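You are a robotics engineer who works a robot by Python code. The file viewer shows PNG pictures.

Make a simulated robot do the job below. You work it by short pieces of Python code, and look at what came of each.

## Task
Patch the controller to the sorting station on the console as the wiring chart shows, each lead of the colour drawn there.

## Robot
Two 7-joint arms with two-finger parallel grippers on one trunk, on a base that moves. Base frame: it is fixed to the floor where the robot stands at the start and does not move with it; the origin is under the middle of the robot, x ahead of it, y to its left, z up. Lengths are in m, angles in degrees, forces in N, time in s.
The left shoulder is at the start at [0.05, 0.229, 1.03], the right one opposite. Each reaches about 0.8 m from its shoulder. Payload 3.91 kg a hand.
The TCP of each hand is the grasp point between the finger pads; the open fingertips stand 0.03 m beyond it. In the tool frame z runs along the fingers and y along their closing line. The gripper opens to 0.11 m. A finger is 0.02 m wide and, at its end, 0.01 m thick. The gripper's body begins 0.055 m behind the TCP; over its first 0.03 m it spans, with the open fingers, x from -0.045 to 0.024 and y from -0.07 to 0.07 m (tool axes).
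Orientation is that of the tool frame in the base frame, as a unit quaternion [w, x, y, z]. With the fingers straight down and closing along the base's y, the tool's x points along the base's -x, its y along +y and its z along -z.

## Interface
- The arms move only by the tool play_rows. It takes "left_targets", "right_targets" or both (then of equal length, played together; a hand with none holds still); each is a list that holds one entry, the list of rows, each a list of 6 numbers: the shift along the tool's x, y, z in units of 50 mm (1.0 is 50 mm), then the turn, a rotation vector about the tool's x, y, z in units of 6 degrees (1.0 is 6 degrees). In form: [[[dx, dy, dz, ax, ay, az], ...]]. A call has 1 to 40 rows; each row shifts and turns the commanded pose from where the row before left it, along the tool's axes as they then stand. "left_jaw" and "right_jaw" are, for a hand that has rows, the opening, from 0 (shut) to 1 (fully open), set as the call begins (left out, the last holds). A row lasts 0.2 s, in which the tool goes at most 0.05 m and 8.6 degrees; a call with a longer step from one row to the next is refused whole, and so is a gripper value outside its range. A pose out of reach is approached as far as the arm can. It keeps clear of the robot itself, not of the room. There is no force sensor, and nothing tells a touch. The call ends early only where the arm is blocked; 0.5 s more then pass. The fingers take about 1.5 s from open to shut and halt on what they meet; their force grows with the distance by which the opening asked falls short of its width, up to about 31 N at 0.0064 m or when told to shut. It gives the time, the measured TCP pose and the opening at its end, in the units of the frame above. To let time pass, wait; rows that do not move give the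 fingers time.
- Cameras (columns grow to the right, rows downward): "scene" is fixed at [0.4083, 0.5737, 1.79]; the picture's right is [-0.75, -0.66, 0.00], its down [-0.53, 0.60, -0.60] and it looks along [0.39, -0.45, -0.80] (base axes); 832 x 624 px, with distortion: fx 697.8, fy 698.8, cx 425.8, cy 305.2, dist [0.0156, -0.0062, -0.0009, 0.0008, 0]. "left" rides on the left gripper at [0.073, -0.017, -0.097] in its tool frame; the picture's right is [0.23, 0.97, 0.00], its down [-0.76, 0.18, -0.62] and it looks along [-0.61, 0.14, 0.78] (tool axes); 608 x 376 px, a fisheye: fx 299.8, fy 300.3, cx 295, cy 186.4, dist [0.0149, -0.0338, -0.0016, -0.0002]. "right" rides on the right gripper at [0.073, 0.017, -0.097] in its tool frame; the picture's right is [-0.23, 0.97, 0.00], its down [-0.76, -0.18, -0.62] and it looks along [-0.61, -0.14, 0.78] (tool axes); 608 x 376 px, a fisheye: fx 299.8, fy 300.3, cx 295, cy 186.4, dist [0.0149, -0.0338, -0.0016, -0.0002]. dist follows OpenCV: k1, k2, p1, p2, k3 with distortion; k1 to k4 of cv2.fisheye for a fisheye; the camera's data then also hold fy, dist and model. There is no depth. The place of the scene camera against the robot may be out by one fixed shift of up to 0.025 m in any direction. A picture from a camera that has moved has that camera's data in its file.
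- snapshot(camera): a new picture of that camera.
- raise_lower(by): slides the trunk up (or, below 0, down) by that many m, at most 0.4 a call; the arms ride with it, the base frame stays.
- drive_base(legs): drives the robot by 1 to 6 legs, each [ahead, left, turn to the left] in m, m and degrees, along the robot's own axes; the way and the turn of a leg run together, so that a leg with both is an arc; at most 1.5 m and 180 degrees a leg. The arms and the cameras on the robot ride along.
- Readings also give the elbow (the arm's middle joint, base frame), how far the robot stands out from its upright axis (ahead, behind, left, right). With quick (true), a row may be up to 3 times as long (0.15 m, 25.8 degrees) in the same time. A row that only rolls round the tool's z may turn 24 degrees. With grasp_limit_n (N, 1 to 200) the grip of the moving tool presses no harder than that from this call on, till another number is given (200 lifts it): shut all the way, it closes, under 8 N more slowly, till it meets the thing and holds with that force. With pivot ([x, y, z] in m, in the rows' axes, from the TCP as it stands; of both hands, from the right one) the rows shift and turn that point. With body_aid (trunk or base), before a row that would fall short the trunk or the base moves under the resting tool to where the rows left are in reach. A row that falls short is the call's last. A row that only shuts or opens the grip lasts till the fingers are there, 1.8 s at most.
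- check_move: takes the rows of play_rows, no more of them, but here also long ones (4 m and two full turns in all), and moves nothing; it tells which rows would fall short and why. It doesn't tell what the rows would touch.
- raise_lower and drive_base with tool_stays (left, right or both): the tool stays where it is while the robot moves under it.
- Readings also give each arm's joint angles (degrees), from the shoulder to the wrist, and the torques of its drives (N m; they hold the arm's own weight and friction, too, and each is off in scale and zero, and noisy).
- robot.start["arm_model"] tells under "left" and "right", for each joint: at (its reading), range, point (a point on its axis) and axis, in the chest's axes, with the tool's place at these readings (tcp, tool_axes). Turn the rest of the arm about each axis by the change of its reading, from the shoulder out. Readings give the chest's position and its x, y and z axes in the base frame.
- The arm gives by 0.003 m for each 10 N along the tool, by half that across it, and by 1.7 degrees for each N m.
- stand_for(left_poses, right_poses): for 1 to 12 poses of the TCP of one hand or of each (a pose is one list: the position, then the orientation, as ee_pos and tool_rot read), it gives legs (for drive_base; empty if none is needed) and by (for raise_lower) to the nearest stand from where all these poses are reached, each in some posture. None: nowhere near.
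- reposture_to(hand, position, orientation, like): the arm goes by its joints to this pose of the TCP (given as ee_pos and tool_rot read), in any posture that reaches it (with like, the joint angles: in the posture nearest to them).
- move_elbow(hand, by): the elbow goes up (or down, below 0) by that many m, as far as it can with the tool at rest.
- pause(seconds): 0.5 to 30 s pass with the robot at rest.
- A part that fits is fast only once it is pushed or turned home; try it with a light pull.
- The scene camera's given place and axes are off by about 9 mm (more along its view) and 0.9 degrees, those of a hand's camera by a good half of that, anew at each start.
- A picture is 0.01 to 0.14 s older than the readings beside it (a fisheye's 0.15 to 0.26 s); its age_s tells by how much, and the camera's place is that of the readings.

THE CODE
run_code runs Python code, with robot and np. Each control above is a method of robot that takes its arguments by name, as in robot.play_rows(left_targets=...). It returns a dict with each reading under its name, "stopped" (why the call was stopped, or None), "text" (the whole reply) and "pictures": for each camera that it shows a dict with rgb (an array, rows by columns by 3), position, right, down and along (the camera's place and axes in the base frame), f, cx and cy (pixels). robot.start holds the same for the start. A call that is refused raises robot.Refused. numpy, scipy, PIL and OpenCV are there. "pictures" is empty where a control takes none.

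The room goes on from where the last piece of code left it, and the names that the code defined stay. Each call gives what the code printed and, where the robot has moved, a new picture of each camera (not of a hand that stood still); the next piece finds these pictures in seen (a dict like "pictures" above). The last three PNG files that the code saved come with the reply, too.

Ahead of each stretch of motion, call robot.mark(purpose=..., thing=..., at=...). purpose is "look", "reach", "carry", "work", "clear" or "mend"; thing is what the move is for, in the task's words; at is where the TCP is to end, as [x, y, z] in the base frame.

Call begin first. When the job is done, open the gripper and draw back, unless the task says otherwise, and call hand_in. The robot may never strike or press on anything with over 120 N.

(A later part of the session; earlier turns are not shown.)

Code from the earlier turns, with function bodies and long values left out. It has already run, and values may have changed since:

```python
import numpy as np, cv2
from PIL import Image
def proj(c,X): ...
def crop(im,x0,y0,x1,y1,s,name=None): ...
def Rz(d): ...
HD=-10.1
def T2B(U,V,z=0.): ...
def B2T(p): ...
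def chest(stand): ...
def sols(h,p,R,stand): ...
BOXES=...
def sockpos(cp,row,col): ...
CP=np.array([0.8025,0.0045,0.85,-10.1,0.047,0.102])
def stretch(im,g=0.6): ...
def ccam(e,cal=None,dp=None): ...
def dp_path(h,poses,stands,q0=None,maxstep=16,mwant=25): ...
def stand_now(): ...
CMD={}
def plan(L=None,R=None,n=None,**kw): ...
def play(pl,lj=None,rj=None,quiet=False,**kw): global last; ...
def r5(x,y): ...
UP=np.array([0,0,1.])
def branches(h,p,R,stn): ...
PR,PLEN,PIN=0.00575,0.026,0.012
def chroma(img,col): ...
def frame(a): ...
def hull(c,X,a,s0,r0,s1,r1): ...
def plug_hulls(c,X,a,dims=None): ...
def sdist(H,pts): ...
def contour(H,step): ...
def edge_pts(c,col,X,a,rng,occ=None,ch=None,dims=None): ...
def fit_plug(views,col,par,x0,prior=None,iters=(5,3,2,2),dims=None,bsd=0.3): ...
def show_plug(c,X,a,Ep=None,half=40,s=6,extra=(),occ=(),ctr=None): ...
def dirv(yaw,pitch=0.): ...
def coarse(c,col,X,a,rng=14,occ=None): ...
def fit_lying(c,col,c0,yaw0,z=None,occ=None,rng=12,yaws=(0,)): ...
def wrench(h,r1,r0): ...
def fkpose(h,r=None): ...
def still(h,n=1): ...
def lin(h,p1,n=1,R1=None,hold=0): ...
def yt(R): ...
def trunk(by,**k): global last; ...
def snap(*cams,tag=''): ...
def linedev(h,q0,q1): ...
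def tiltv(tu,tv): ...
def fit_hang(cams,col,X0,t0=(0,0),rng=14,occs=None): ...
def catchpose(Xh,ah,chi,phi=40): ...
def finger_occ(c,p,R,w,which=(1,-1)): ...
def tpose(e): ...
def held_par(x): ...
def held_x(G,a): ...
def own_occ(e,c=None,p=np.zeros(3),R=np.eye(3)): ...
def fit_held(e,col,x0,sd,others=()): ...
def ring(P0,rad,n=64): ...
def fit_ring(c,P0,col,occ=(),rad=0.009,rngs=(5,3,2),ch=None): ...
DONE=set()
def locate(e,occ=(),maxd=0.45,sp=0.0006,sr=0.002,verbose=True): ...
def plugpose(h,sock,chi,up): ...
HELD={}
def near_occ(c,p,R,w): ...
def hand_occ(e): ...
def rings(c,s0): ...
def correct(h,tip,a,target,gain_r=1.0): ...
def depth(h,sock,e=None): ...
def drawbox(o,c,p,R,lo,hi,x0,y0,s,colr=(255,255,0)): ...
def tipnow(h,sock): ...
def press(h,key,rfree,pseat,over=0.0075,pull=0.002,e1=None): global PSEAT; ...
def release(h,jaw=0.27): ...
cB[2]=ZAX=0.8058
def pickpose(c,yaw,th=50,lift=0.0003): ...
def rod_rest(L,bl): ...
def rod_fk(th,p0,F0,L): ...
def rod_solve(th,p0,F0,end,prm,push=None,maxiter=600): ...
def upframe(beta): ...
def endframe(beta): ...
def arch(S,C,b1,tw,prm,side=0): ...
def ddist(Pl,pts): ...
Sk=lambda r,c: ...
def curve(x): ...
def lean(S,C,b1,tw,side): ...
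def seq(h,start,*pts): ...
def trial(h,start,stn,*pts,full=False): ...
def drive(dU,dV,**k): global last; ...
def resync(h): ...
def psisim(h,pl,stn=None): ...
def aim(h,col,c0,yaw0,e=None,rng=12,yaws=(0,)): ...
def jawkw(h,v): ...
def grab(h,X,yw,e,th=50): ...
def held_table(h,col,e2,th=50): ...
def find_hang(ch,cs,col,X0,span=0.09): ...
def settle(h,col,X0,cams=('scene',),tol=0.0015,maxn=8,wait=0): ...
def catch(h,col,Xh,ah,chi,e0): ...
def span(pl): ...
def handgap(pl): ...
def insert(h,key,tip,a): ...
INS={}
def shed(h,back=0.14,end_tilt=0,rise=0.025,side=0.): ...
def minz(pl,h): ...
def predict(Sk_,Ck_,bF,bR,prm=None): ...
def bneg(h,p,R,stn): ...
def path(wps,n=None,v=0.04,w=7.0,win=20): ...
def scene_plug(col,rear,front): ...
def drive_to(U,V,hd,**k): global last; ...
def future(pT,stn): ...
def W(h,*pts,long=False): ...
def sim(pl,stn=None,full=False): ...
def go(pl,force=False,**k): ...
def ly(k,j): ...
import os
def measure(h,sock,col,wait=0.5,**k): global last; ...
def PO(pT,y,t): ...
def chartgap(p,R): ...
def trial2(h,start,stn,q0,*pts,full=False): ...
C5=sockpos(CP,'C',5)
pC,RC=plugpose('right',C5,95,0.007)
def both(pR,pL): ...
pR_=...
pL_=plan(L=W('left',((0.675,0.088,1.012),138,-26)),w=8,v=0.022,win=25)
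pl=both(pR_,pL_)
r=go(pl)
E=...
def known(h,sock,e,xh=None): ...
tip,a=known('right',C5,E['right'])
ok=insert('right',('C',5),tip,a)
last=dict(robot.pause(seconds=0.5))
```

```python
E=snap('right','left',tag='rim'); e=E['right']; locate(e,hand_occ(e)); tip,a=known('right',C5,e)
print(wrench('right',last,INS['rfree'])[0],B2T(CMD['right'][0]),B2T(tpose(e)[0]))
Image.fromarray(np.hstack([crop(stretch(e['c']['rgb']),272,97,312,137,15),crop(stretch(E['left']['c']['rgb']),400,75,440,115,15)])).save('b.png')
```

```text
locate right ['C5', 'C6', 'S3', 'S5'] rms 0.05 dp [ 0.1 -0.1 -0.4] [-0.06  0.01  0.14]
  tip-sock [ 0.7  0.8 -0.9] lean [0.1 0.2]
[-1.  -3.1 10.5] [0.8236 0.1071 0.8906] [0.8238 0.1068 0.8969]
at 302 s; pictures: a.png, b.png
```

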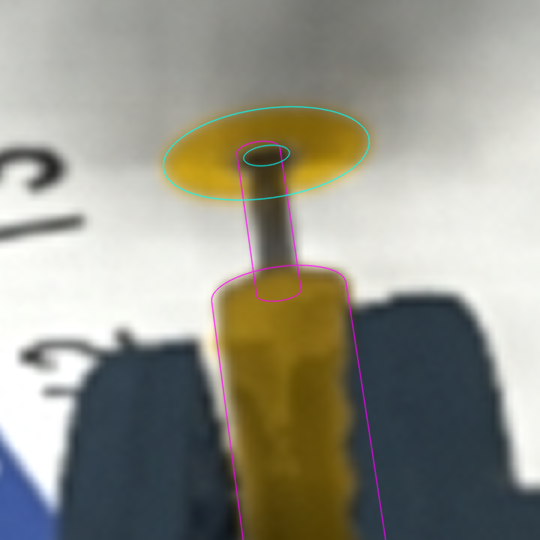

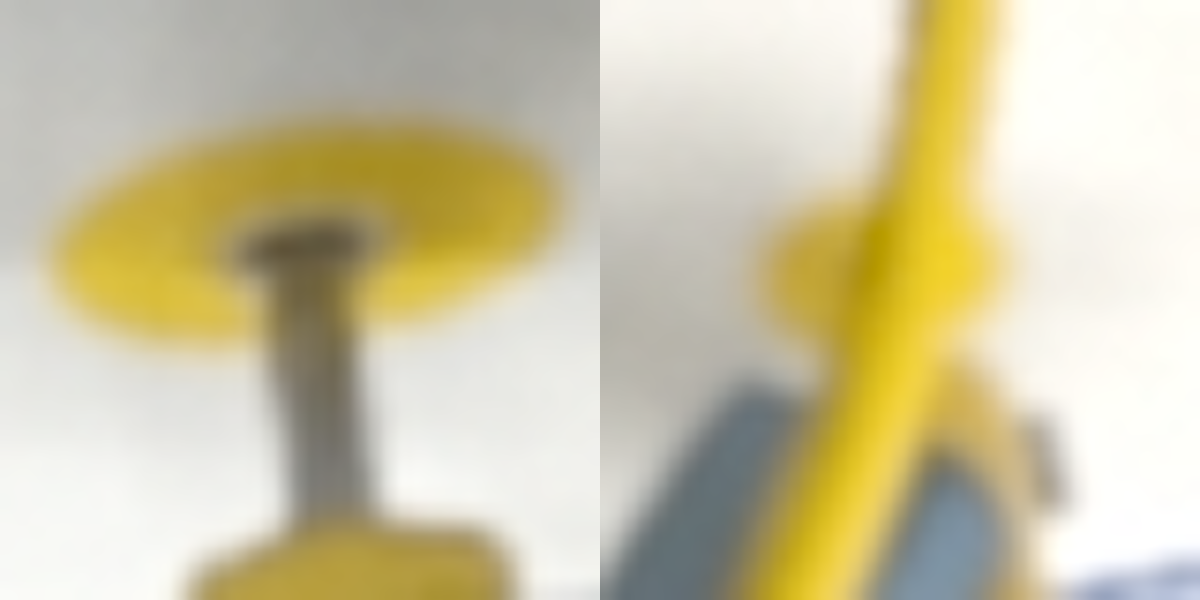

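```python
def nudge(h,key,dU,dV):
    global last
    sock=sockpos(CP,*key); d=Rz(HD)@np.array([dU,dV,0])/1000
    r=play(lin(h,CMD[h][0]+d,1,hold=1),quiet=True); INS['pseat']=INS['pseat']+d
    DONE.add(key); t,e1=tipnow(h,sock); print('  tip',t,'F',wrench(h,last,INS['rfree'])[0]); return t,e1
t,e1=nudge('right',('C',5),-0.4,-1.1)
if t[2]<-1.8: print(press('right',('C',5),INS['rfree'],INS['pseat'],e1=e1))
```

```text
tip [ 0.3  0.1 -3.8] F [-0.5 -1.5  3.9]
  pressed: face [ 0.4 -0.1  0.1] F [-3.5 -4.5 15.3] give 8.2
  pulled: face [ 0.4 -0.2  0.2] F [ 1.6 -0.3 -1.4] give -1.9
True
at 304 s; pictures: scene, right, b.png
```

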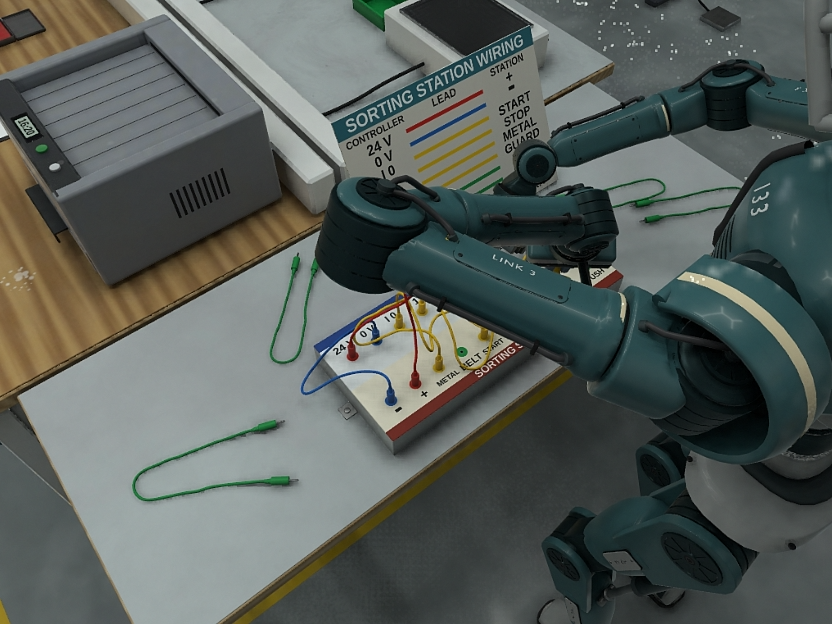

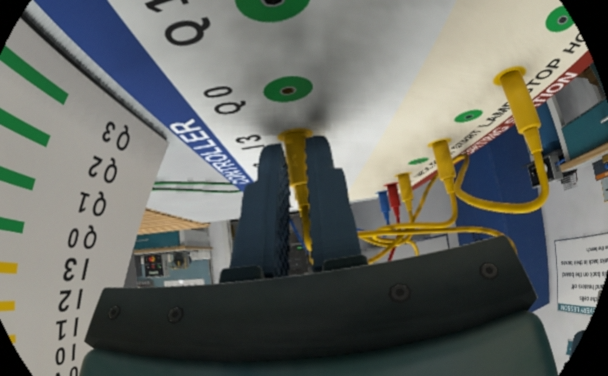

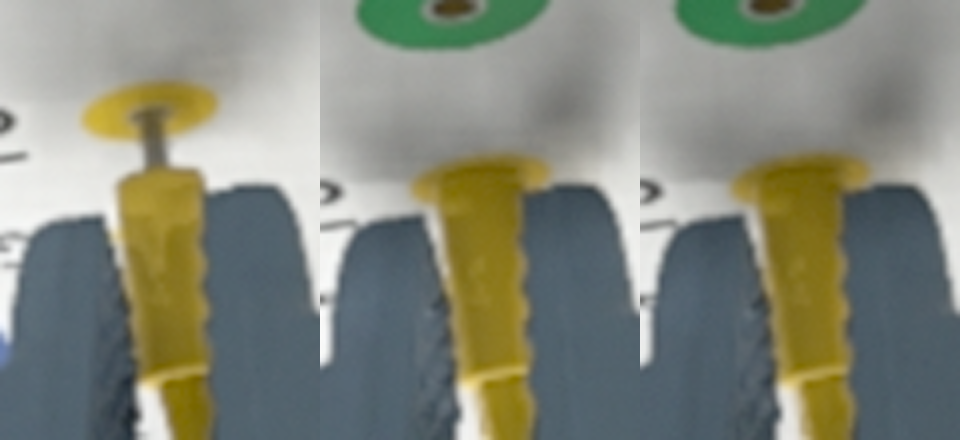

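```python
S8=sockpos(CP,'S',8)
HELD['left']=HELD['left']+np.array([-0.8,1.0,0,0,0])
pL,RL=plugpose('left',S8,-25,0.006); print(B2T(pL),yt(RL))
def viewpx(h,p,R,P):
    c=dict(E[h]['c']); e_=dict(E[h]); p0,R0_=tpose(E[h]); c0=ccam(E[h]); Q=(np.atleast_2d(P)-p)@R@R0_.T+p0
    return proj(c0,Q).round(), round(float(np.linalg.norm(Q[0]-c0['position'])),3)
for back,et,rise in((0.2,-15,0.04),(0.2,-25,0.04),(0.22,-25,0.05),(0.18,-25,0.04)):
    sh=shed('right',back=back,end_tilt=et,rise=rise); p_,R_=sh[-1][:2]
    pl=plan(R=sh,L=[(pL+0.08*UP+T2B(-0.01,0.015,0),RL,0.7),(pL+0.025*UP,RL,0.6),(pL,RL,0.4)],w=8,v=0.04)
    print(back,et,B2T(p_).round(3),viewpx('right',p_,R_,[S8,S8+0.045*UP]),round(handgap(pl),3),span(pl).round(2),round(minz(pl,'right'),3))
print([ (B2T(s[0]).round(3),yt(s[1])[1].round()) for s in sh])
```

```text
[ 0.7067 -0.0036  0.9039] (np.float64(155.0), np.float64(-39.56007009190233))
0.2 -15 [ 0.844 -0.135  0.926] (array([[438., 190.],
       [453., 231.]]), 0.295) 0.038 [0.19 0.19 0.18 0.17 0.16 0.16 0.14 0.13 0.13 0.13 0.15 0.16 0.16] 0.856
0.2 -25 [ 0.842 -0.118  0.923] (array([[437., 154.],
       [452., 199.]]), 0.28) 0.034 [0.19 0.19 0.18 0.17 0.16 0.16 0.15 0.13 0.12 0.12 0.13 0.15 0.15] 0.856
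0.22 -25 [ 0.844 -0.138  0.933] (array([[430., 156.],
       [443., 198.]]), 0.301) 0.038 [0.19 0.19 0.18 0.17 0.17 0.16 0.15 0.14 0.13 0.12 0.13 0.15 0.16 0.17] 0.856
0.18 -25 [ 0.84  -0.099  0.923] (array([[442., 142.],
       [459., 189.]]), 0.264) 0.03 [0.19 0.19 0.18 0.17 0.16 0.16 0.15 0.13 0.12 0.12 0.13 0.13 0.14] 0.856
[(array([0.825, 0.081, 0.894]), np.float64(-36.0)), (array([0.828, 0.038, 0.902]), np.float64(-20.0)), (array([0.829, 0.033, 0.905]), np.float64(-29.0)), (array([ 0.84 , -0.099,  0.923]), np.float64(-25.0))]
at 304 s; pictures: none, as the robot has not moved
```

```python
def delay(pl,h,k):
    P,R=pl[h]; return {h:(np.concatenate([np.repeat(P[:1],k,0),P]),np.concatenate([np.repeat(R[:1],k,0),R]))}
def mk_():
    sh=shed('right',back=0.22,end_tilt=-22,rise=0.05); sh=sh[:2]+sh[3:]
    pR_=plan(R=sh,w=8,v=0.045); pL_=plan(L=[(pL+0.085*UP+T2B(-0.012,0.015,0),RL,0.8),(pL+0.03*UP,RL,0.6),(pL,RL,0.35)],w=8,v=0.04)
    return both(pR_,delay(pL_,'left',5)),sh
pl,sh=mk_(); print(sim(pl),handgap(pl),span(pl).round(2))
if handgap(pl)>0.05:
    robot.mark(purpose='clear',thing='yellow plug in socket I3',at=[float(v) for v in sh[-1][0]])
    release('right'); pl,sh=mk_()
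    robot.mark(purpose='carry',thing='free plug of the yellow lead to socket GUARD',at=[float(v) for v in pL])
    r=go(pl)
    if r and not r['stopped']: x,tip,a,E=measure('left',S8,'y',other=True,sd=(1,1.5,2,.4,.8))
```

```text
right rows 15 min margin 37 clr 80 chart 0.081 end q [ 73.  45. -89.  86.  97. -65. -58.] psi [84. 90.]
left rows 15 min margin 5 clr 82 chart 0.205 end q [  81.   10. -123.  117.   22.  -71.  107.] psi [114. 102.]
True 0.060392659810474356 [0.19 0.19 0.18 0.18 0.18 0.19 0.19 0.19 0.19 0.19 0.18 0.18 0.17 0.17 0.17 0.17]
right rows 15 min margin 37 clr 79 chart 0.080 end q [ 73.  44. -89.  86.  97. -65. -58.] psi [84. 90.]
left rows 15 min margin 5 clr 83 chart 0.205 end q [  81.   10. -123.  117.   22.  -71.  107.] psi [114. 102.]
t 307.7 stopped None
  right T [ 0.8453 -0.1437  0.9341] err mm(T) [ 1.  -0.3  1.7] deg [-0.01 -0.28  0.17] w 0.029 q [81.0, 43.9, -101.9, 86.3, 104.1, -58.5, -59.1]
  left T [ 0.7071 -0.0035  0.9047] err mm(T) [0.4 0.2 0.8] deg [ 0.07 -0.03 -0.09] w 0.0106 q [80.5, 9.5, -123.1, 116.7, 21.5, -71.2, 106.9]
  locate left ['C6', 'C7', 'S5', 'S7', 'S8', 'S9'] rms 0.11 dp [ 0.7 -1.  -1.1] [-0.02 -0.06 -0.05]
  locate right ['C6', 'C7', 'S5', 'S7', 'S8', 'S9'] rms 0.13 dp [ 0.4 -1.  -0.2] [-0.07  0.09  0.07]
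  held [-0.2  0.5 48.8  0.1 -0.5] sd [0.2 0.3 1.3 0.1 0.4] [0.43, 0.46] [142, 69] | tip-sock [ 0.4 -0.6  4.8] lean [-1.6  0.5]
at 308 s; pictures: scene, right, left, a.png
```

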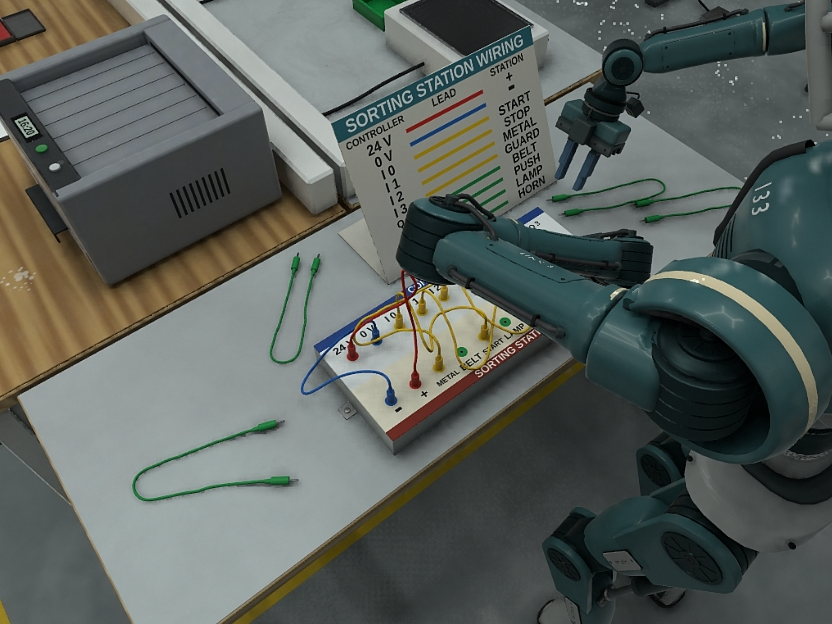

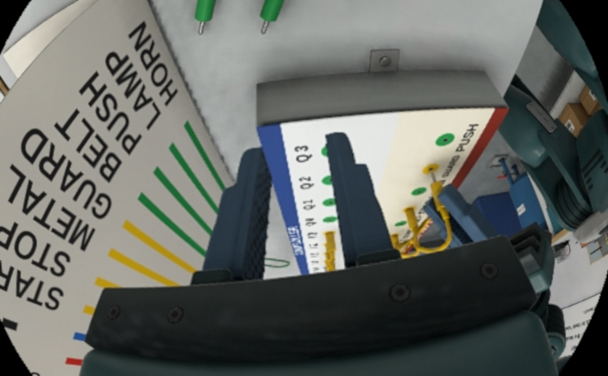

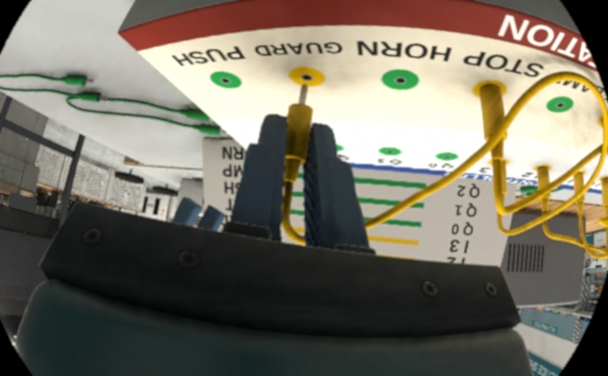

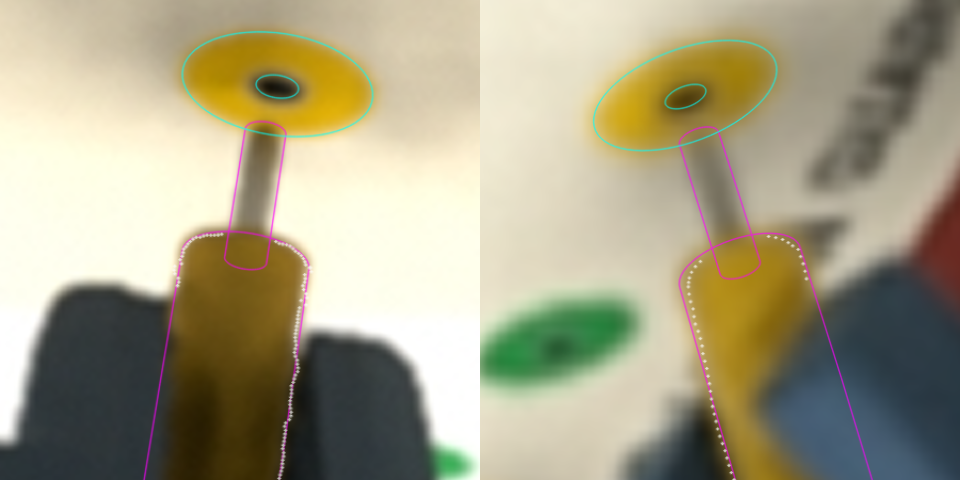

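```python
HELD['left']=x
ok=insert('left',('S',8),tip,a); print(ok)
```

```text
entered: tip [ 0.2 -0.  -3.8] F [-1.4  3.4  3.5]
  pressed: face [ 0.1 -0.1  0.3] F [-0.6  5.5 18.4] give 6.6
  pulled: face [0.1 0.  0.3] F [-0.3  3.2 -0.8] give -1.6
True
at 311 s; pictures: scene, left, b.png
```

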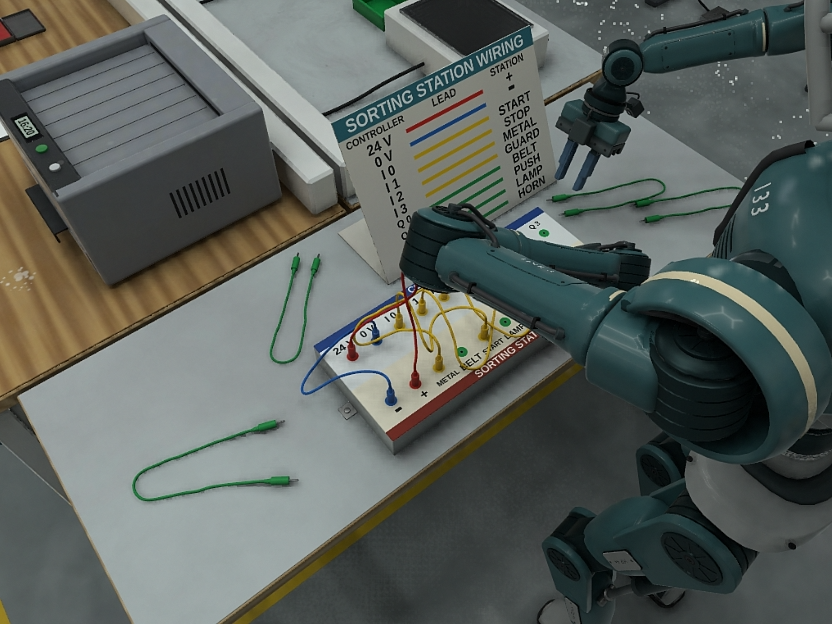

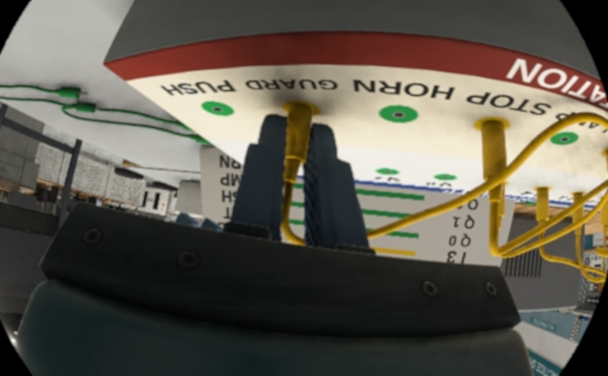

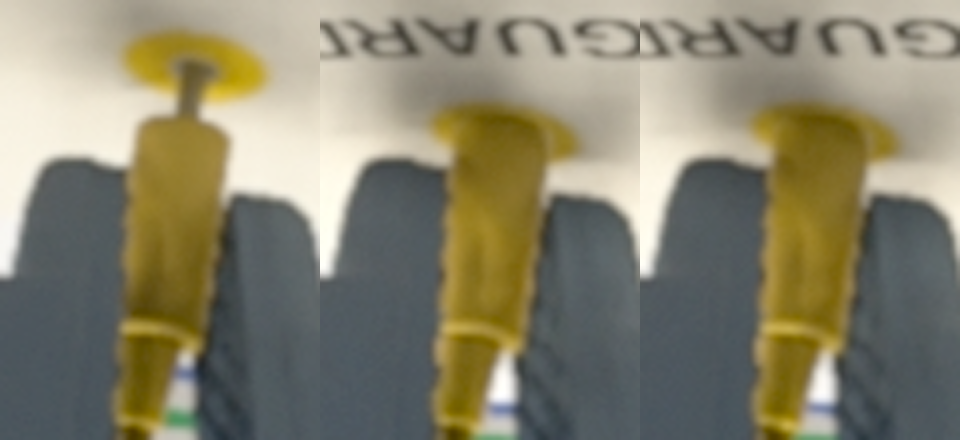

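```python
Xf=T2B(1.050,0.282,ZAX); Xn=T2B(0.746,0.551,ZAX)
pf,Rf=pickpose(Xf,-49+HD); pn,Rn=pickpose(Xn,-127+HD)
C6=sockpos(CP,'C',6); S3=sockpos(CP,'S',3)
p6,R6=plugpose('right',C6,95,0); p3,R3=plugpose('left',S3,-18,0)
Vs=(0.12,0.16,0.20,0.25)
for z in (1.25,1.17,1.10):
    print('z',z)
    for nm,h,p,R in(('gLf','left',pf,Rf),('gLn','left',pn,Rn),('C6','right',p6,R6),('S3','left',p3,R3)):
        print('  ',nm,[[bneg(h,p,R,chest((U,V,0,z))) for V in Vs] for U in (0.31,0.34,0.37,0.40)])
```

```text
z 1.25
   gLf [[-1, -1, -1, -1], [-1, -1, -1, -1], [-1, -1, -1, -1], [-1, -1, -1, -1]]
   gLn [[-1, -1, -1, 4], [-1, -1, 10, 26], [-1, 14, 24, 29], [13, 23, 28, 33]]
   C6 [[52, 55, 52, 50], [57, 57, 55, 53], [55, 54, 54, 55], [47, 47, 47, 49]]
   S3 [[20, 23, 26, 32], [15, 18, 22, 28], [11, 14, 18, 25], [8, 11, 15, 22]]
z 1.17
   gLf [[-1, -1, -1, -1], [-1, -1, -1, -1], [-1, -1, -1, -1], [-1, -1, -1, -1]]
   gLn [[-1, -3, 15, 22], [3, 16, 20, 25], [14, 20, 24, 29], [19, 24, 27, 31]]
   C6 [[54, 52, 51, 47], [54, 54, 53, 49], [46, 46, 46, 48], [39, 38, 39, 41]]
   S3 [[10, 13, 17, 24], [5, 8, 13, 19], [0, 4, 8, 16], [-1, 0, 5, 12]]
z 1.1
   gLf [[-1, -1, -1, -1], [-1, -1, -1, -1], [-1, -1, -1, -1], [-1, -1, -1, -1]]
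   gLn [[-1, 10, 16, 19], [8, 14, 18, 23], [13, 18, 22, 26], [15, 19, 24, 27]]
   C6 [[51, 49, 47, 43], [50, 50, 49, 45], [42, 42, 42, 44], [35, 34, 35, 37]]
   S3 [[5, 8, 13, 19], [-1, 3, 8, 15], [-1, -1, 3, 11], [-1, -1, -1, 7]]
at 311 s; pictures: none, as the robot has not moved
```

```python
for st in ((0.39,0.17,0,1.15),(0.39,0.25,0,1.10),(0.39,0.10,0,1.10),(0.39,0.17,0,1.05),(0.39,0.03,0,1.08)):
    print(st)
    for th in (50,40):
        p_,R_=pickpose(Xf,-49+HD,th); print('  ',th,branches('left',p_,R_,chest(st)))
q,el,ps,m,clr=sols('left',pf,Rf,chest((0.39,0.17,0,1.1))); print(np.c_[q,ps,m,clr*1000].round()[::3])
print(np.array(robot.start['arm_model']['left']['range']).round().tolist())
```

```text
(0.39, 0.17, 0, 1.15)
   50 none | none
   40 [  53   22  -51   60 -112   54  -29] m45 psi54 | [  84   25 -117   60  126  -25  145] m26 psi114
(0.39, 0.25, 0, 1.1)
   50 none | none
   40 [ 78  21 -92  63 -91  39 -10] m44 psi90 | [  96   14 -129   63  131  -21  157] m14 psi126
(0.39, 0.1, 0, 1.1)
   50 none | none
   40 [  57   33  -52   65 -102   59  -32] m49 psi59 | [  87   36 -111   65  123  -34  141] m30 psi108
(0.39, 0.17, 0, 1.05)
   50 none | none
   40 [ 74  32 -76  69 -94  51 -17] m54 psi78 | [ 100   28 -125   69  130  -29  151] m20 psi119
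(0.39, 0.03, 0, 1.08)
   50 none | none
   40 [ 65  41 -63  62 -86  57 -41] m46 psi72 | [  85   43 -102   62  124  -42  133] m39 psi102
[[ 100.  -21.  143.   70.  -61.  -59.   61. -138.    2.   17.]
 [  43.  -16.   26.   70.   16.  -83.  116.  -30.    7.  -50.]
 [  39.   -6.   11.   70.   29.  -79.  125.  -12.   17.  -50.]
 [  39.    4.   -4.   70.   42.  -73.  134.    6.   27.  -35.]
 [  41.   14.  -19.   70.   53.  -65.  142.   24.   30.  -11.]
 [  46.   23.  -36.   70.   65.  -56.  148.   42.   24.   -1.]
 [  54.   30.  -54.   70.   77.  -46.  152.   60.   20.    6.]
 [  65.   34.  -75.   70.   90.  -36.  154.   78.   18.   13.]
 [  77.   35.  -97.   70.  108.  -25.  151.   96.   21.   17.]
 [  89.   32. -118.   70.  137.  -17.  135.  114.   27.   17.]
 [ 100.  -21.  143.   70.  119.   59. -119. -138.    2.   17.]
 [  39.   -6.   11.   70. -151.   79.  -55.  -12.   13.  -50.]
 [  39.    4.   -4.   70. -138.   73.  -46.    6.   26.  -35.]
 [  41.   14.  -19.   70. -127.   65.  -38.   24.   37.  -11.]
 [  46.   23.  -36.   70. -115.   56.  -32.   42.   46.   -1.]
 [  54.   30.  -54.   70. -103.   46.  -28.   60.   53.    6.]
 [  65.   34.  -75.   70.  -90.   36.  -26.   78.   55.   13.]
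 [  77.   35.  -97.   70.  -72.   25.  -29.   96.   50.   17.]
 [  89.   32. -118.   70.  -43.   17.  -45.  114.   29.   17.]
 [  98.   26. -138.   70.   10.   13.  -85.  132.    9.   17.]]
[[-66.0, 170.0], [-23.0, 147.0], [-147.0, 147.0], [2.0, 144.0], [-164.0, 164.0], [-115.0, 115.0], [-172.0, 172.0]]
at 311 s; pictures: none, as the robot has not moved
```

```python
import re
for f in sorted(os.listdir('.')):
    if f.endswith('.py'):
        s=open(f).read()
        for nm in('def sols','def segbox','BOXES','def dp_path','def jclear'):
            for m in re.finditer(nm,s):
                if nm.startswith('def'): print('##',f); print(s[m.start():].split('\ndef ')[0][:1500])
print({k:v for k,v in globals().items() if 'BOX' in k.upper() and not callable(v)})
```

```text
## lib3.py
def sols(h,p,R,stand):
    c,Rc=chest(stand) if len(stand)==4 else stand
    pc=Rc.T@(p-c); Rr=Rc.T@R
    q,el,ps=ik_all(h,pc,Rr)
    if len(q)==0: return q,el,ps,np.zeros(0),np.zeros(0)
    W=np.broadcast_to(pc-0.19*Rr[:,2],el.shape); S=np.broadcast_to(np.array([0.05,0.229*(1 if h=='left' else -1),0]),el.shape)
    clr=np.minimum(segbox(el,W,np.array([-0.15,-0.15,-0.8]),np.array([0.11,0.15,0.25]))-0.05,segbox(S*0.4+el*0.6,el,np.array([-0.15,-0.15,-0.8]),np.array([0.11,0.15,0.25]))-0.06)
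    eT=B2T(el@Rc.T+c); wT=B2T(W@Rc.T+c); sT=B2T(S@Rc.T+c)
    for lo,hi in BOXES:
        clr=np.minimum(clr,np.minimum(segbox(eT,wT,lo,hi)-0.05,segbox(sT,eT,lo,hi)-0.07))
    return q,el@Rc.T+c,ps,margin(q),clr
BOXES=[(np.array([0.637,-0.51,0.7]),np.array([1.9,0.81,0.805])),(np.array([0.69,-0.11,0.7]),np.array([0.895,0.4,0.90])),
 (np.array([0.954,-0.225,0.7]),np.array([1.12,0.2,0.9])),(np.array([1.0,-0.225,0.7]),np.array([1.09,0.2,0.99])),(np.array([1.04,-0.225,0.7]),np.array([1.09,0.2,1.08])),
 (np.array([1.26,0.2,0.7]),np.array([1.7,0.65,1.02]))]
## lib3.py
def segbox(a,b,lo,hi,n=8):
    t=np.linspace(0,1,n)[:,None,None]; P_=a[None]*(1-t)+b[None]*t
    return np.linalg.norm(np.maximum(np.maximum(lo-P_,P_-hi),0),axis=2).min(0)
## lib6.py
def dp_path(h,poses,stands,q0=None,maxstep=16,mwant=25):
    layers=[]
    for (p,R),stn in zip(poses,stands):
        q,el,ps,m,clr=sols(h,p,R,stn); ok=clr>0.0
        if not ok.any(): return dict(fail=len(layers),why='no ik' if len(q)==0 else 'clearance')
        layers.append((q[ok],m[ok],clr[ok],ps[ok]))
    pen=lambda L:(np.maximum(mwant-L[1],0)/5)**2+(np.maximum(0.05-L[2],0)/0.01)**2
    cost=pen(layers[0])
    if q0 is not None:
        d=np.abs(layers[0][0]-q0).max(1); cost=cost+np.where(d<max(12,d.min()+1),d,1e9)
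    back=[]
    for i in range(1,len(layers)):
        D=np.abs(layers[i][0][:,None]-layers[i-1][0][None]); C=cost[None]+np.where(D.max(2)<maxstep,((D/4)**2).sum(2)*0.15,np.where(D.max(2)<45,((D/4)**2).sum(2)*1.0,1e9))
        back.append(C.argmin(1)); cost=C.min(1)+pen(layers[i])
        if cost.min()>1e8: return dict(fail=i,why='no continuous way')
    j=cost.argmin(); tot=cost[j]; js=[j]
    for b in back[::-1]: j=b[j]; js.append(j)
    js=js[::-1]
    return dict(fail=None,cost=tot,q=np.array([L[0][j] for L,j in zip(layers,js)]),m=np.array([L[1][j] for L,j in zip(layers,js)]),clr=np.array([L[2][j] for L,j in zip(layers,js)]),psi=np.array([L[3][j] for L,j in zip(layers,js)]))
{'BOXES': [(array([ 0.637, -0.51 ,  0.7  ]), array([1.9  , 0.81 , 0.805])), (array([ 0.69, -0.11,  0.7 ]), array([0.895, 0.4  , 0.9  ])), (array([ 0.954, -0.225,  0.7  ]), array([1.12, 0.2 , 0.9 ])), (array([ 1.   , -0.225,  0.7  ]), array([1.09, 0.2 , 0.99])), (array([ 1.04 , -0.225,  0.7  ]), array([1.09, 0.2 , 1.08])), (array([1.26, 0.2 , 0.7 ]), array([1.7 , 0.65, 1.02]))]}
at 311 s; pictures: none, as the robot has not moved
```

```python
BOXES[1]=(np.array([0.68,-0.11,0.7]),np.array([0.895,0.41,0.852])); BOXES.append((np.array([0.70,-0.07,0.7]),np.array([0.84,0.37,0.90])))
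CS=ccam(snap('scene')['scene'])['position']
def segdist(a,b,c,d):
    t=np.linspace(0,1,60)[:,None]; return np.linalg.norm((a+t*(b-a))[:,None]-(c+t*(d-c))[None],axis=2).min()
def sight(h,p,R,stn,P):
    c,Rc=chest(stn); q,el,ps,m,clr=sols(h,p,R,stn); ok=(q[:,5]<0)&(ps>60)&(ps<125)&(m>5); S=c+Rc@np.array([0.05,0.229*(1 if h=='left' else -1),0]); Wr=p-0.19*R[:,2]
    return [(int(ps[i]),int(m[i]),int(1000*min(segdist(CS,P,S,el[i])-0.07,segdist(CS,P,el[i],Wr)-0.055,segdist(CS,P,Wr,p)-0.06))) for i in np.nonzero(ok)[0][::2]]
stn=(0.335,0.235,0,1.25)
for U,V in((0.72,0.02),(0.70,0.05),(0.68,0.03),(0.70,0.10),(0.72,-0.02)):
    p_,R_=PO((U,V,1.335),160,-31); P=T2B(U+0.06,V,0.97); pc_,Rc_=catchpose(P,-UP,80)
    print((U,V),'left',bneg('left',p_,R_,chest(stn)),'catch',bneg('right',pc_,Rc_,chest(stn)),'wait',bneg('right',*PO((U+0.04,V-0.13,1.01),255,-40),chest(stn)),sight('left',p_,R_,stn,P))
print('gLn',bneg('left',pn,Rn,chest(stn)),'S3',bneg('left',p3,R3,chest(stn)))
```

```text
(0.72, 0.02) left 2 catch 39 wait 44 []
(0.7, 0.05) left 10 catch 33 wait 36 [(90, 5, -6), (102, 8, -10), (114, 10, -17)]
(0.68, 0.03) left 5 catch 30 wait 35 [(108, 5, -14), (119, 7, -23)]
(0.7, 0.1) left 20 catch 31 wait 31 [(90, 8, 2), (102, 16, -1), (114, 20, -7)]
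(0.72, -0.02) left -1 catch 43 wait 43 []
gLn 20 S3 27
at 311 s; pictures: none, as the robot has not moved
```

```python
for stn in ((0.335,0.235,0,1.25),(0.335,0.215,0,1.25)):
  print(stn,'gLn',bneg('left',pn,Rn,chest(stn)),'S3',bneg('left',p3,R3,chest(stn)))
  for U,V,z in((0.70,0.10,1.36),(0.72,0.12,1.36),(0.74,0.08,1.35),(0.66,0.14,1.37),(0.70,0.16,1.37),(0.74,0.14,1.37)):
    for y_ in (160,145):
        p_,R_=PO((U,V,z),y_,-31); P=T2B(U,V,z-0.365)+0.06*Rz(HD)@dirv(y_-180); pc_,Rc_=catchpose(P,-UP,80)
        print('  ',(U,V,z),y_,'left',bneg('left',p_,R_,chest(stn)),'catch',bneg('right',pc_,Rc_,chest(stn)),sight('left',p_,R_,stn,P))
```

```text
(0.335, 0.235, 0, 1.25) gLn 20 S3 27
   (0.7, 0.1, 1.36) 160 left 20 catch 29 [(90, 7, 9), (102, 15, 6), (114, 19, -1)]
   (0.7, 0.1, 1.36) 145 left 24 catch 28 [(78, 6, 30), (90, 14, 31), (102, 21, 26), (114, 23, 18)]
   (0.72, 0.12, 1.36) 160 left 23 catch 33 [(90, 8, 10), (102, 16, 7), (114, 23, -1)]
   (0.72, 0.12, 1.36) 145 left 27 catch 32 [(78, 8, 32), (90, 16, 31), (102, 24, 26), (114, 27, 18)]
   (0.74, 0.08, 1.35) 160 left 16 catch 40 [(84, 8, 1), (96, 13, 0), (108, 15, -7), (119, 15, -17)]
   (0.74, 0.08, 1.35) 145 left 20 catch 39 [(72, 7, 23), (84, 14, 24), (96, 17, 21), (108, 19, 13), (119, 20, 1)]
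   (0.66, 0.14, 1.37) 160 left 27 catch 19 [(96, 6, 14), (108, 15, 12), (119, 24, 4)]
   (0.66, 0.14, 1.37) 145 left 31 catch 17 [(84, 6, 34), (96, 15, 35), (108, 24, 30), (119, 31, 22)]
   (0.7, 0.16, 1.37) 160 left 29 catch 27 [(90, 6, 16), (102, 14, 13), (114, 23, 7)]
   (0.7, 0.16, 1.37) 145 left 32 catch 26 [(78, 5, 35), (90, 14, 36), (102, 23, 32), (114, 32, 25)]
   (0.74, 0.14, 1.37) 160 left 26 catch 37 [(84, 5, 11), (96, 13, 9), (108, 22, 3), (119, 26, -7)]
   (0.74, 0.14, 1.37) 145 left 30 catch 35 [(72, 5, 30), (84, 13, 32), (96, 21, 29), (108, 29, 21), (119, 30, 10)]
(0.335, 0.215, 0, 1.25) gLn 13 S3 25
   (0.7, 0.1, 1.36) 160 left 24 catch 28 [(90, 6, 4), (102, 15, 0), (114, 23, -6)]
   (0.7, 0.1, 1.36) 145 left 28 catch 27 [(78, 6, 25), (90, 14, 24), (102, 23, 20), (114, 27, 11)]
   (0.72, 0.12, 1.36) 160 left 27 catch 32 [(90, 8, 5), (102, 17, 1), (114, 25, -6)]
   (0.72, 0.12, 1.36) 145 left 31 catch 31 [(78, 8, 26), (90, 16, 25), (102, 25, 20), (114, 31, 11)]
   (0.74, 0.08, 1.35) 160 left 19 catch 39 [(84, 7, -1), (96, 15, -4), (108, 18, -11), (119, 19, -22)]
   (0.74, 0.08, 1.35) 145 left 23 catch 38 [(72, 7, 19), (84, 14, 20), (96, 21, 16), (108, 23, 8), (119, 23, -4)]
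   (0.66, 0.14, 1.37) 160 left 28 catch 18 [(96, 6, 7), (108, 15, 4), (119, 24, -2)]
   (0.66, 0.14, 1.37) 145 left 32 catch 17 [(84, 6, 27), (96, 15, 27), (108, 24, 23), (119, 32, 15)]
   (0.7, 0.16, 1.37) 160 left 28 catch 27 [(90, 6, 9), (102, 15, 7), (114, 24, 0)]
   (0.7, 0.16, 1.37) 145 left 32 catch 26 [(78, 5, 28), (90, 14, 28), (102, 23, 25), (114, 32, 17)]
   (0.74, 0.14, 1.37) 160 left 30 catch 37 [(84, 5, 5), (96, 14, 3), (108, 22, -2), (119, 30, -14)]
   (0.74, 0.14, 1.37) 145 left 33 catch 35 [(72, 5, 25), (84, 13, 26), (96, 22, 23), (108, 30, 15), (119, 33, 3)]
at 311 s; pictures: none, as the robot has not moved
```

```python
stn=(0.335,0.235,0,1.25)
def mk_():
    pl_=CMD['left']; pb=B2T(pl_[0]-0.035*pl_[1][:,2])
    return plan(L=W('left',(pb,155,-39.5,0.5),((0.655,0.02,0.965),156,-34),((0.665,0.075,1.02),163,-15)),R=W('right',(future((0.75,-0.06,1.035),stn),255,-40)),w=8,v=0.04)
pl=mk_(); print(sim(pl),handgap(pl))
d=dp_path('left',list(zip(*pl['left'])),[stand_now()]*len(pl['left'][0]),np.array(last['left_joint angles']))
dd=T2B(-0.01,0.205,0)
o=trial2('left',(pl['left'][0][-1]+dd,pl['left'][1][-1]),stn,d['q'][-1],((0.68,0.47,1.0),200,20),(B2T(pn+0.06*UP),230,47),(B2T(pn),233,50),full=True)
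o2=trial2('left',o[0],stn,o[1],((0.76,0.575,0.9),230,45),((0.76,0.62,1.12),190,5),((0.72,0.58,1.33),160,-28),full=False)
o3=trial2('left',o2[0],stn,o2[1],((0.68,0.35,1.39),155,-31),((0.72,0.10,1.36),145,-31),full=False)
```

```text
left rows 8 min margin 10 clr 58 chart 0.200 end q [  92.   26. -101.  132.   69.  -81.   91.] psi [102.  96.]
right rows 8 min margin 34 clr 140 chart 0.085 end q [ 82.  82. -94. 109. 120. -55. -61.] psi [96. 96.]
True 0.13247094592928144
left rows 17 min margin 12.0 chart 0.325 end q [ 59.  39. -95.  35. 132. -93.  38.]
[[  91.   26. -102.  132.   68.  -81.   92.   12.  113.   96.  330.]
 [  91.   28. -102.  132.   70.  -81.   91.   12.  118.   96.  332.]
 [  92.   32. -102.  132.   73.  -80.   90.   12.  131.   96.  332.]
 [  92.   36. -102.  130.   78.  -80.   88.   14.  144.   96.  332.]
 [  91.   41. -102.  129.   83.  -80.   86.   15.  152.   96.  332.]
 [  91.   46. -102.  126.   88.  -81.   83.   18.  159.   96.  326.]
 [  90.   51. -102.  124.   92.  -81.   80.   20.  166.   96.  325.]
 [  89.   55. -102.  120.   97.  -82.   77.   24.  171.   96.  328.]
 [  88.   58. -101.  116.  101.  -83.   74.   28.  176.   96.  335.]
 [  84.   60.  -99.  110.  104.  -85.   70.   30.  178.   96.  338.]
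 [  79.   60.  -96.  103.  107.  -85.   67.   30.  178.   96.  339.]
 [  74.   59.  -93.   94.  110.  -86.   64.   29.  176.   96.  344.]
 [  69.   58.  -90.   85.  113.  -88.   60.   27.  174.   96.  353.]
 [  65.   55.  -87.   74.  116.  -90.   56.   25.  169.   96.  360.]
 [  66.   51.  -93.   62.  124.  -90.   50.   25.  163.  102.  362.]
 [  65.   46.  -98.   50.  131.  -91.   44.   24.  137.  108.  360.]
 [  60.   41.  -96.   39.  132.  -92.   40.   23.  105.  108.  357.]
 [  59.   39.  -95.   35.  132.  -93.   38.   20.   94.  108.  356.]]
left rows 19 min margin 17.0 chart 0.356 end q [ 144.   76. -101.  110.  109.  -97.   18.]
left rows 15 min margin 16.0 chart 0.401 end q [130.   1. -82.  83. 105. -82.  53.]
at 311 s; pictures: none, as the robot has not moved
```

```python
robot.mark(purpose='clear',thing='yellow plug in socket GUARD',at=[float(v) for v in T2B(0.665,0.075,1.02)])
release('left'); r=go(mk_(),rj=0.45)
```

```text
left rows 8 min margin 10 clr 59 chart 0.199 end q [  92.   26. -101.  132.   69.  -81.   91.] psi [102.  96.]
right rows 8 min margin 34 clr 140 chart 0.085 end q [ 82.  82. -93. 109. 120. -55. -61.] psi [96. 96.]
t 313.8 stopped None
  left T [0.6665 0.0754 1.018 ] err mm(T) [ 1.5  0.4 -2. ] deg [-0.39 -0.12 -0.15] w 0.0294 q [97.1, 25.0, -106.9, 131.9, 69.8, -75.2, 92.9]
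  right T [ 0.7658 -0.2606  1.0349] err mm(T) [ 1.4  1.4 -0.1] deg [ 0.25  0.03 -0.09] w 0.0492 q [81.8, 81.5, -93.7, 108.8, 120.1, -54.6, -60.9]
at 314 s; pictures: scene, right, left
```

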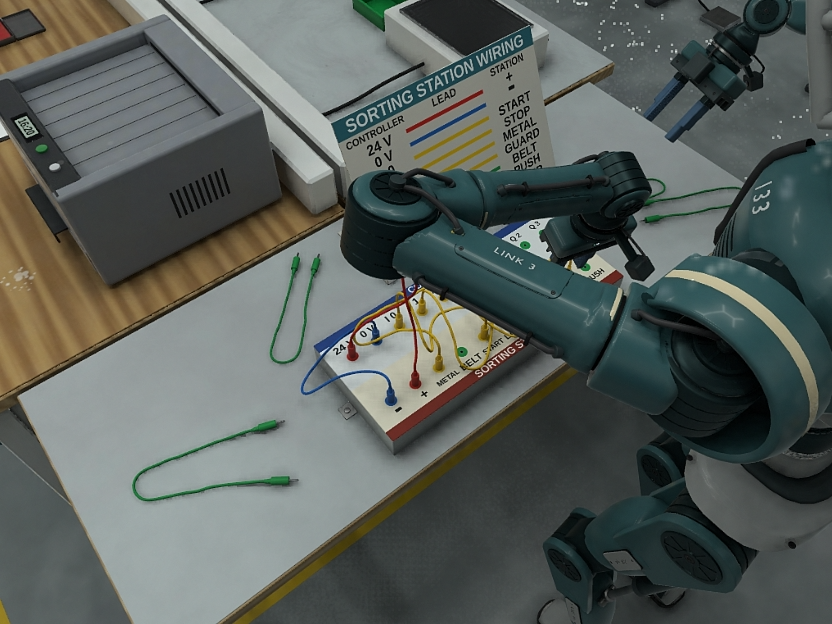

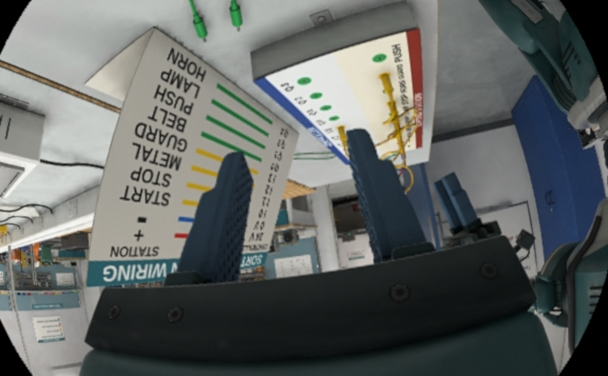

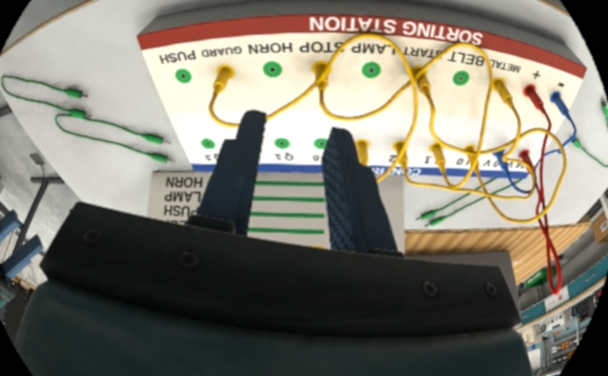

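```python
last=dict(robot.pause(seconds=0.5)); EA=snap('left','right','scene',tag='loops')
robot.mark(purpose='reach',thing='plug of the near green lead on the left',at=[float(v) for v in pn])
r=drive_to(0.335,0.235,0)
EB=snap('left','right','scene',tag='loops')
Image.fromarray(EB['left']['c']['rgb']).save('b.png')
if not r['stopped']:
    r=go(plan(L=W('left',((0.68,0.47,1.0),200,20),(B2T(pn+0.045*UP),233,50,0.7)),w=8,v=0.045),lj=0.28)
    last=dict(robot.pause(seconds=0.5))
    X,yw,e=aim('left','g',Xn,-127+HD,rng=20,yaws=(-8,0,8))
```

```text
chest T [0.3357 0.2306 1.2491] heading 0.2 None {'left': array([0.656, 0.275, 1.018]), 'right': array([ 0.754, -0.062,  1.036])}
left rows 17 min margin 11 clr 113 chart 0.324 end q [ 65.  46. -98.  48. 133. -93.  44.] psi [102. 108.]
t 320.8 stopped None
  left T [0.761  0.5671 0.8709] err mm(T) [ 1.9 -1.2 -0.7] deg [-0.16  0.13 -0.03] w 0.0305 q [66.9, 45.4, -103.8, 47.1, 137.4, -91.7, 42.5]
  plug at [0.7462 0.5506 0.8058] yaw -127.4 moved mm [ 0.2 -0.4  0. ] [0.13] [172] q 0.93
at 321 s; pictures: scene, right, left, b.png, a.png
```

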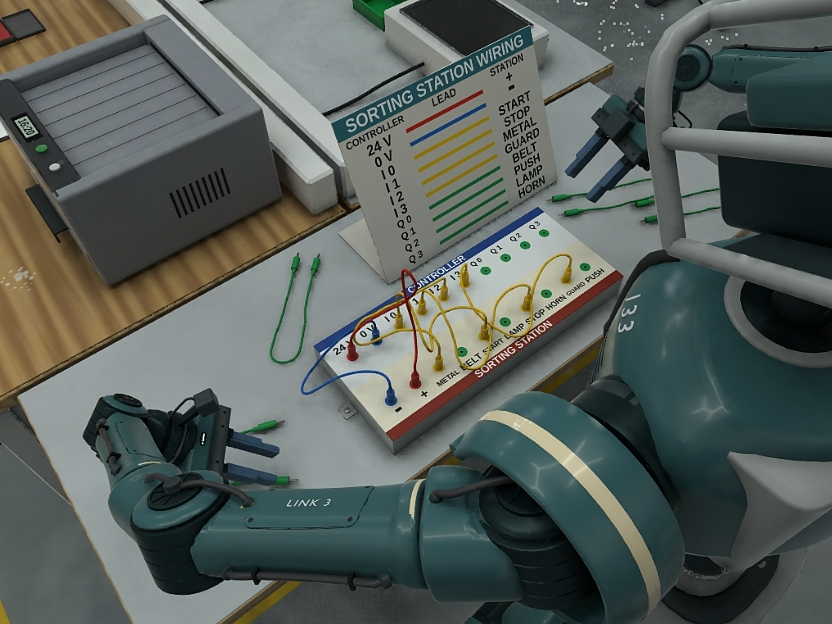

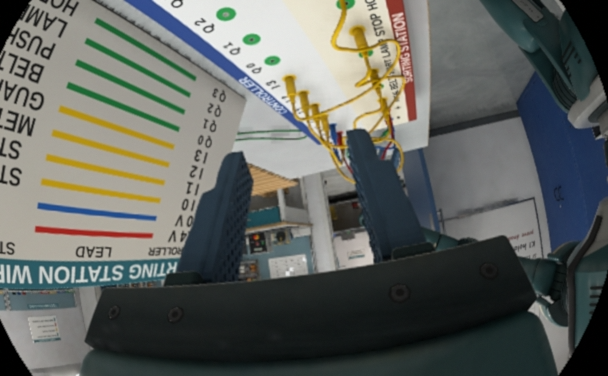

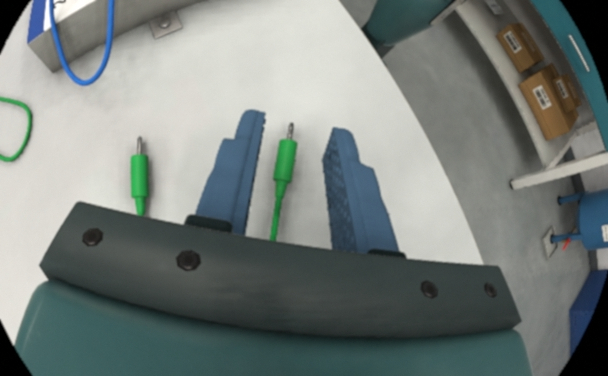

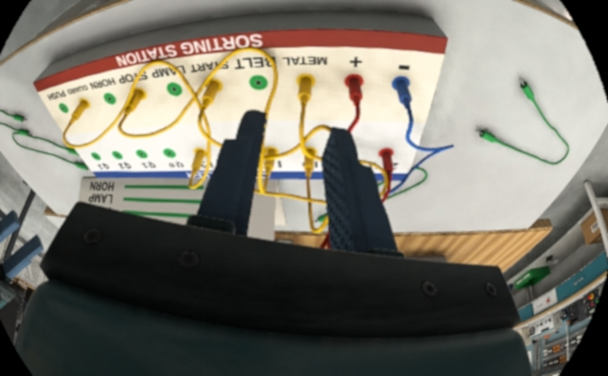

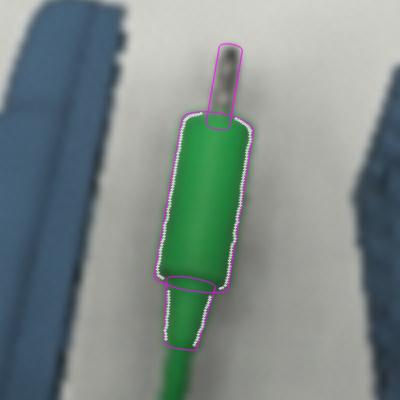

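```python
EC=snap('scene','right',tag='loops')
e2=grab('left',X,yw,e)
if e2: held_table('left','g',e2)
crop(EC['scene']['c']['rgb'],380,235,610,400,5,'b.png')
Image.fromarray(np.vstack([crop(EA['left']['c']['rgb'],270,15,570,200,4),crop(EB['left']['c']['rgb'],70,30,370,215,4)])).save('c.png')
```

```text
down: give 1.2 F [-1.3 -0.1  7.5] None
  width 0.0102 q [60.6, 37.8, -102.3, 32.9, 136.8, -93.6, 35.3]
  held [ 0.7 -5.9 49.7 -0.2 -0.4] [0.16] [120]
at 323 s; pictures: scene, left, a.png, b.png, c.png
```

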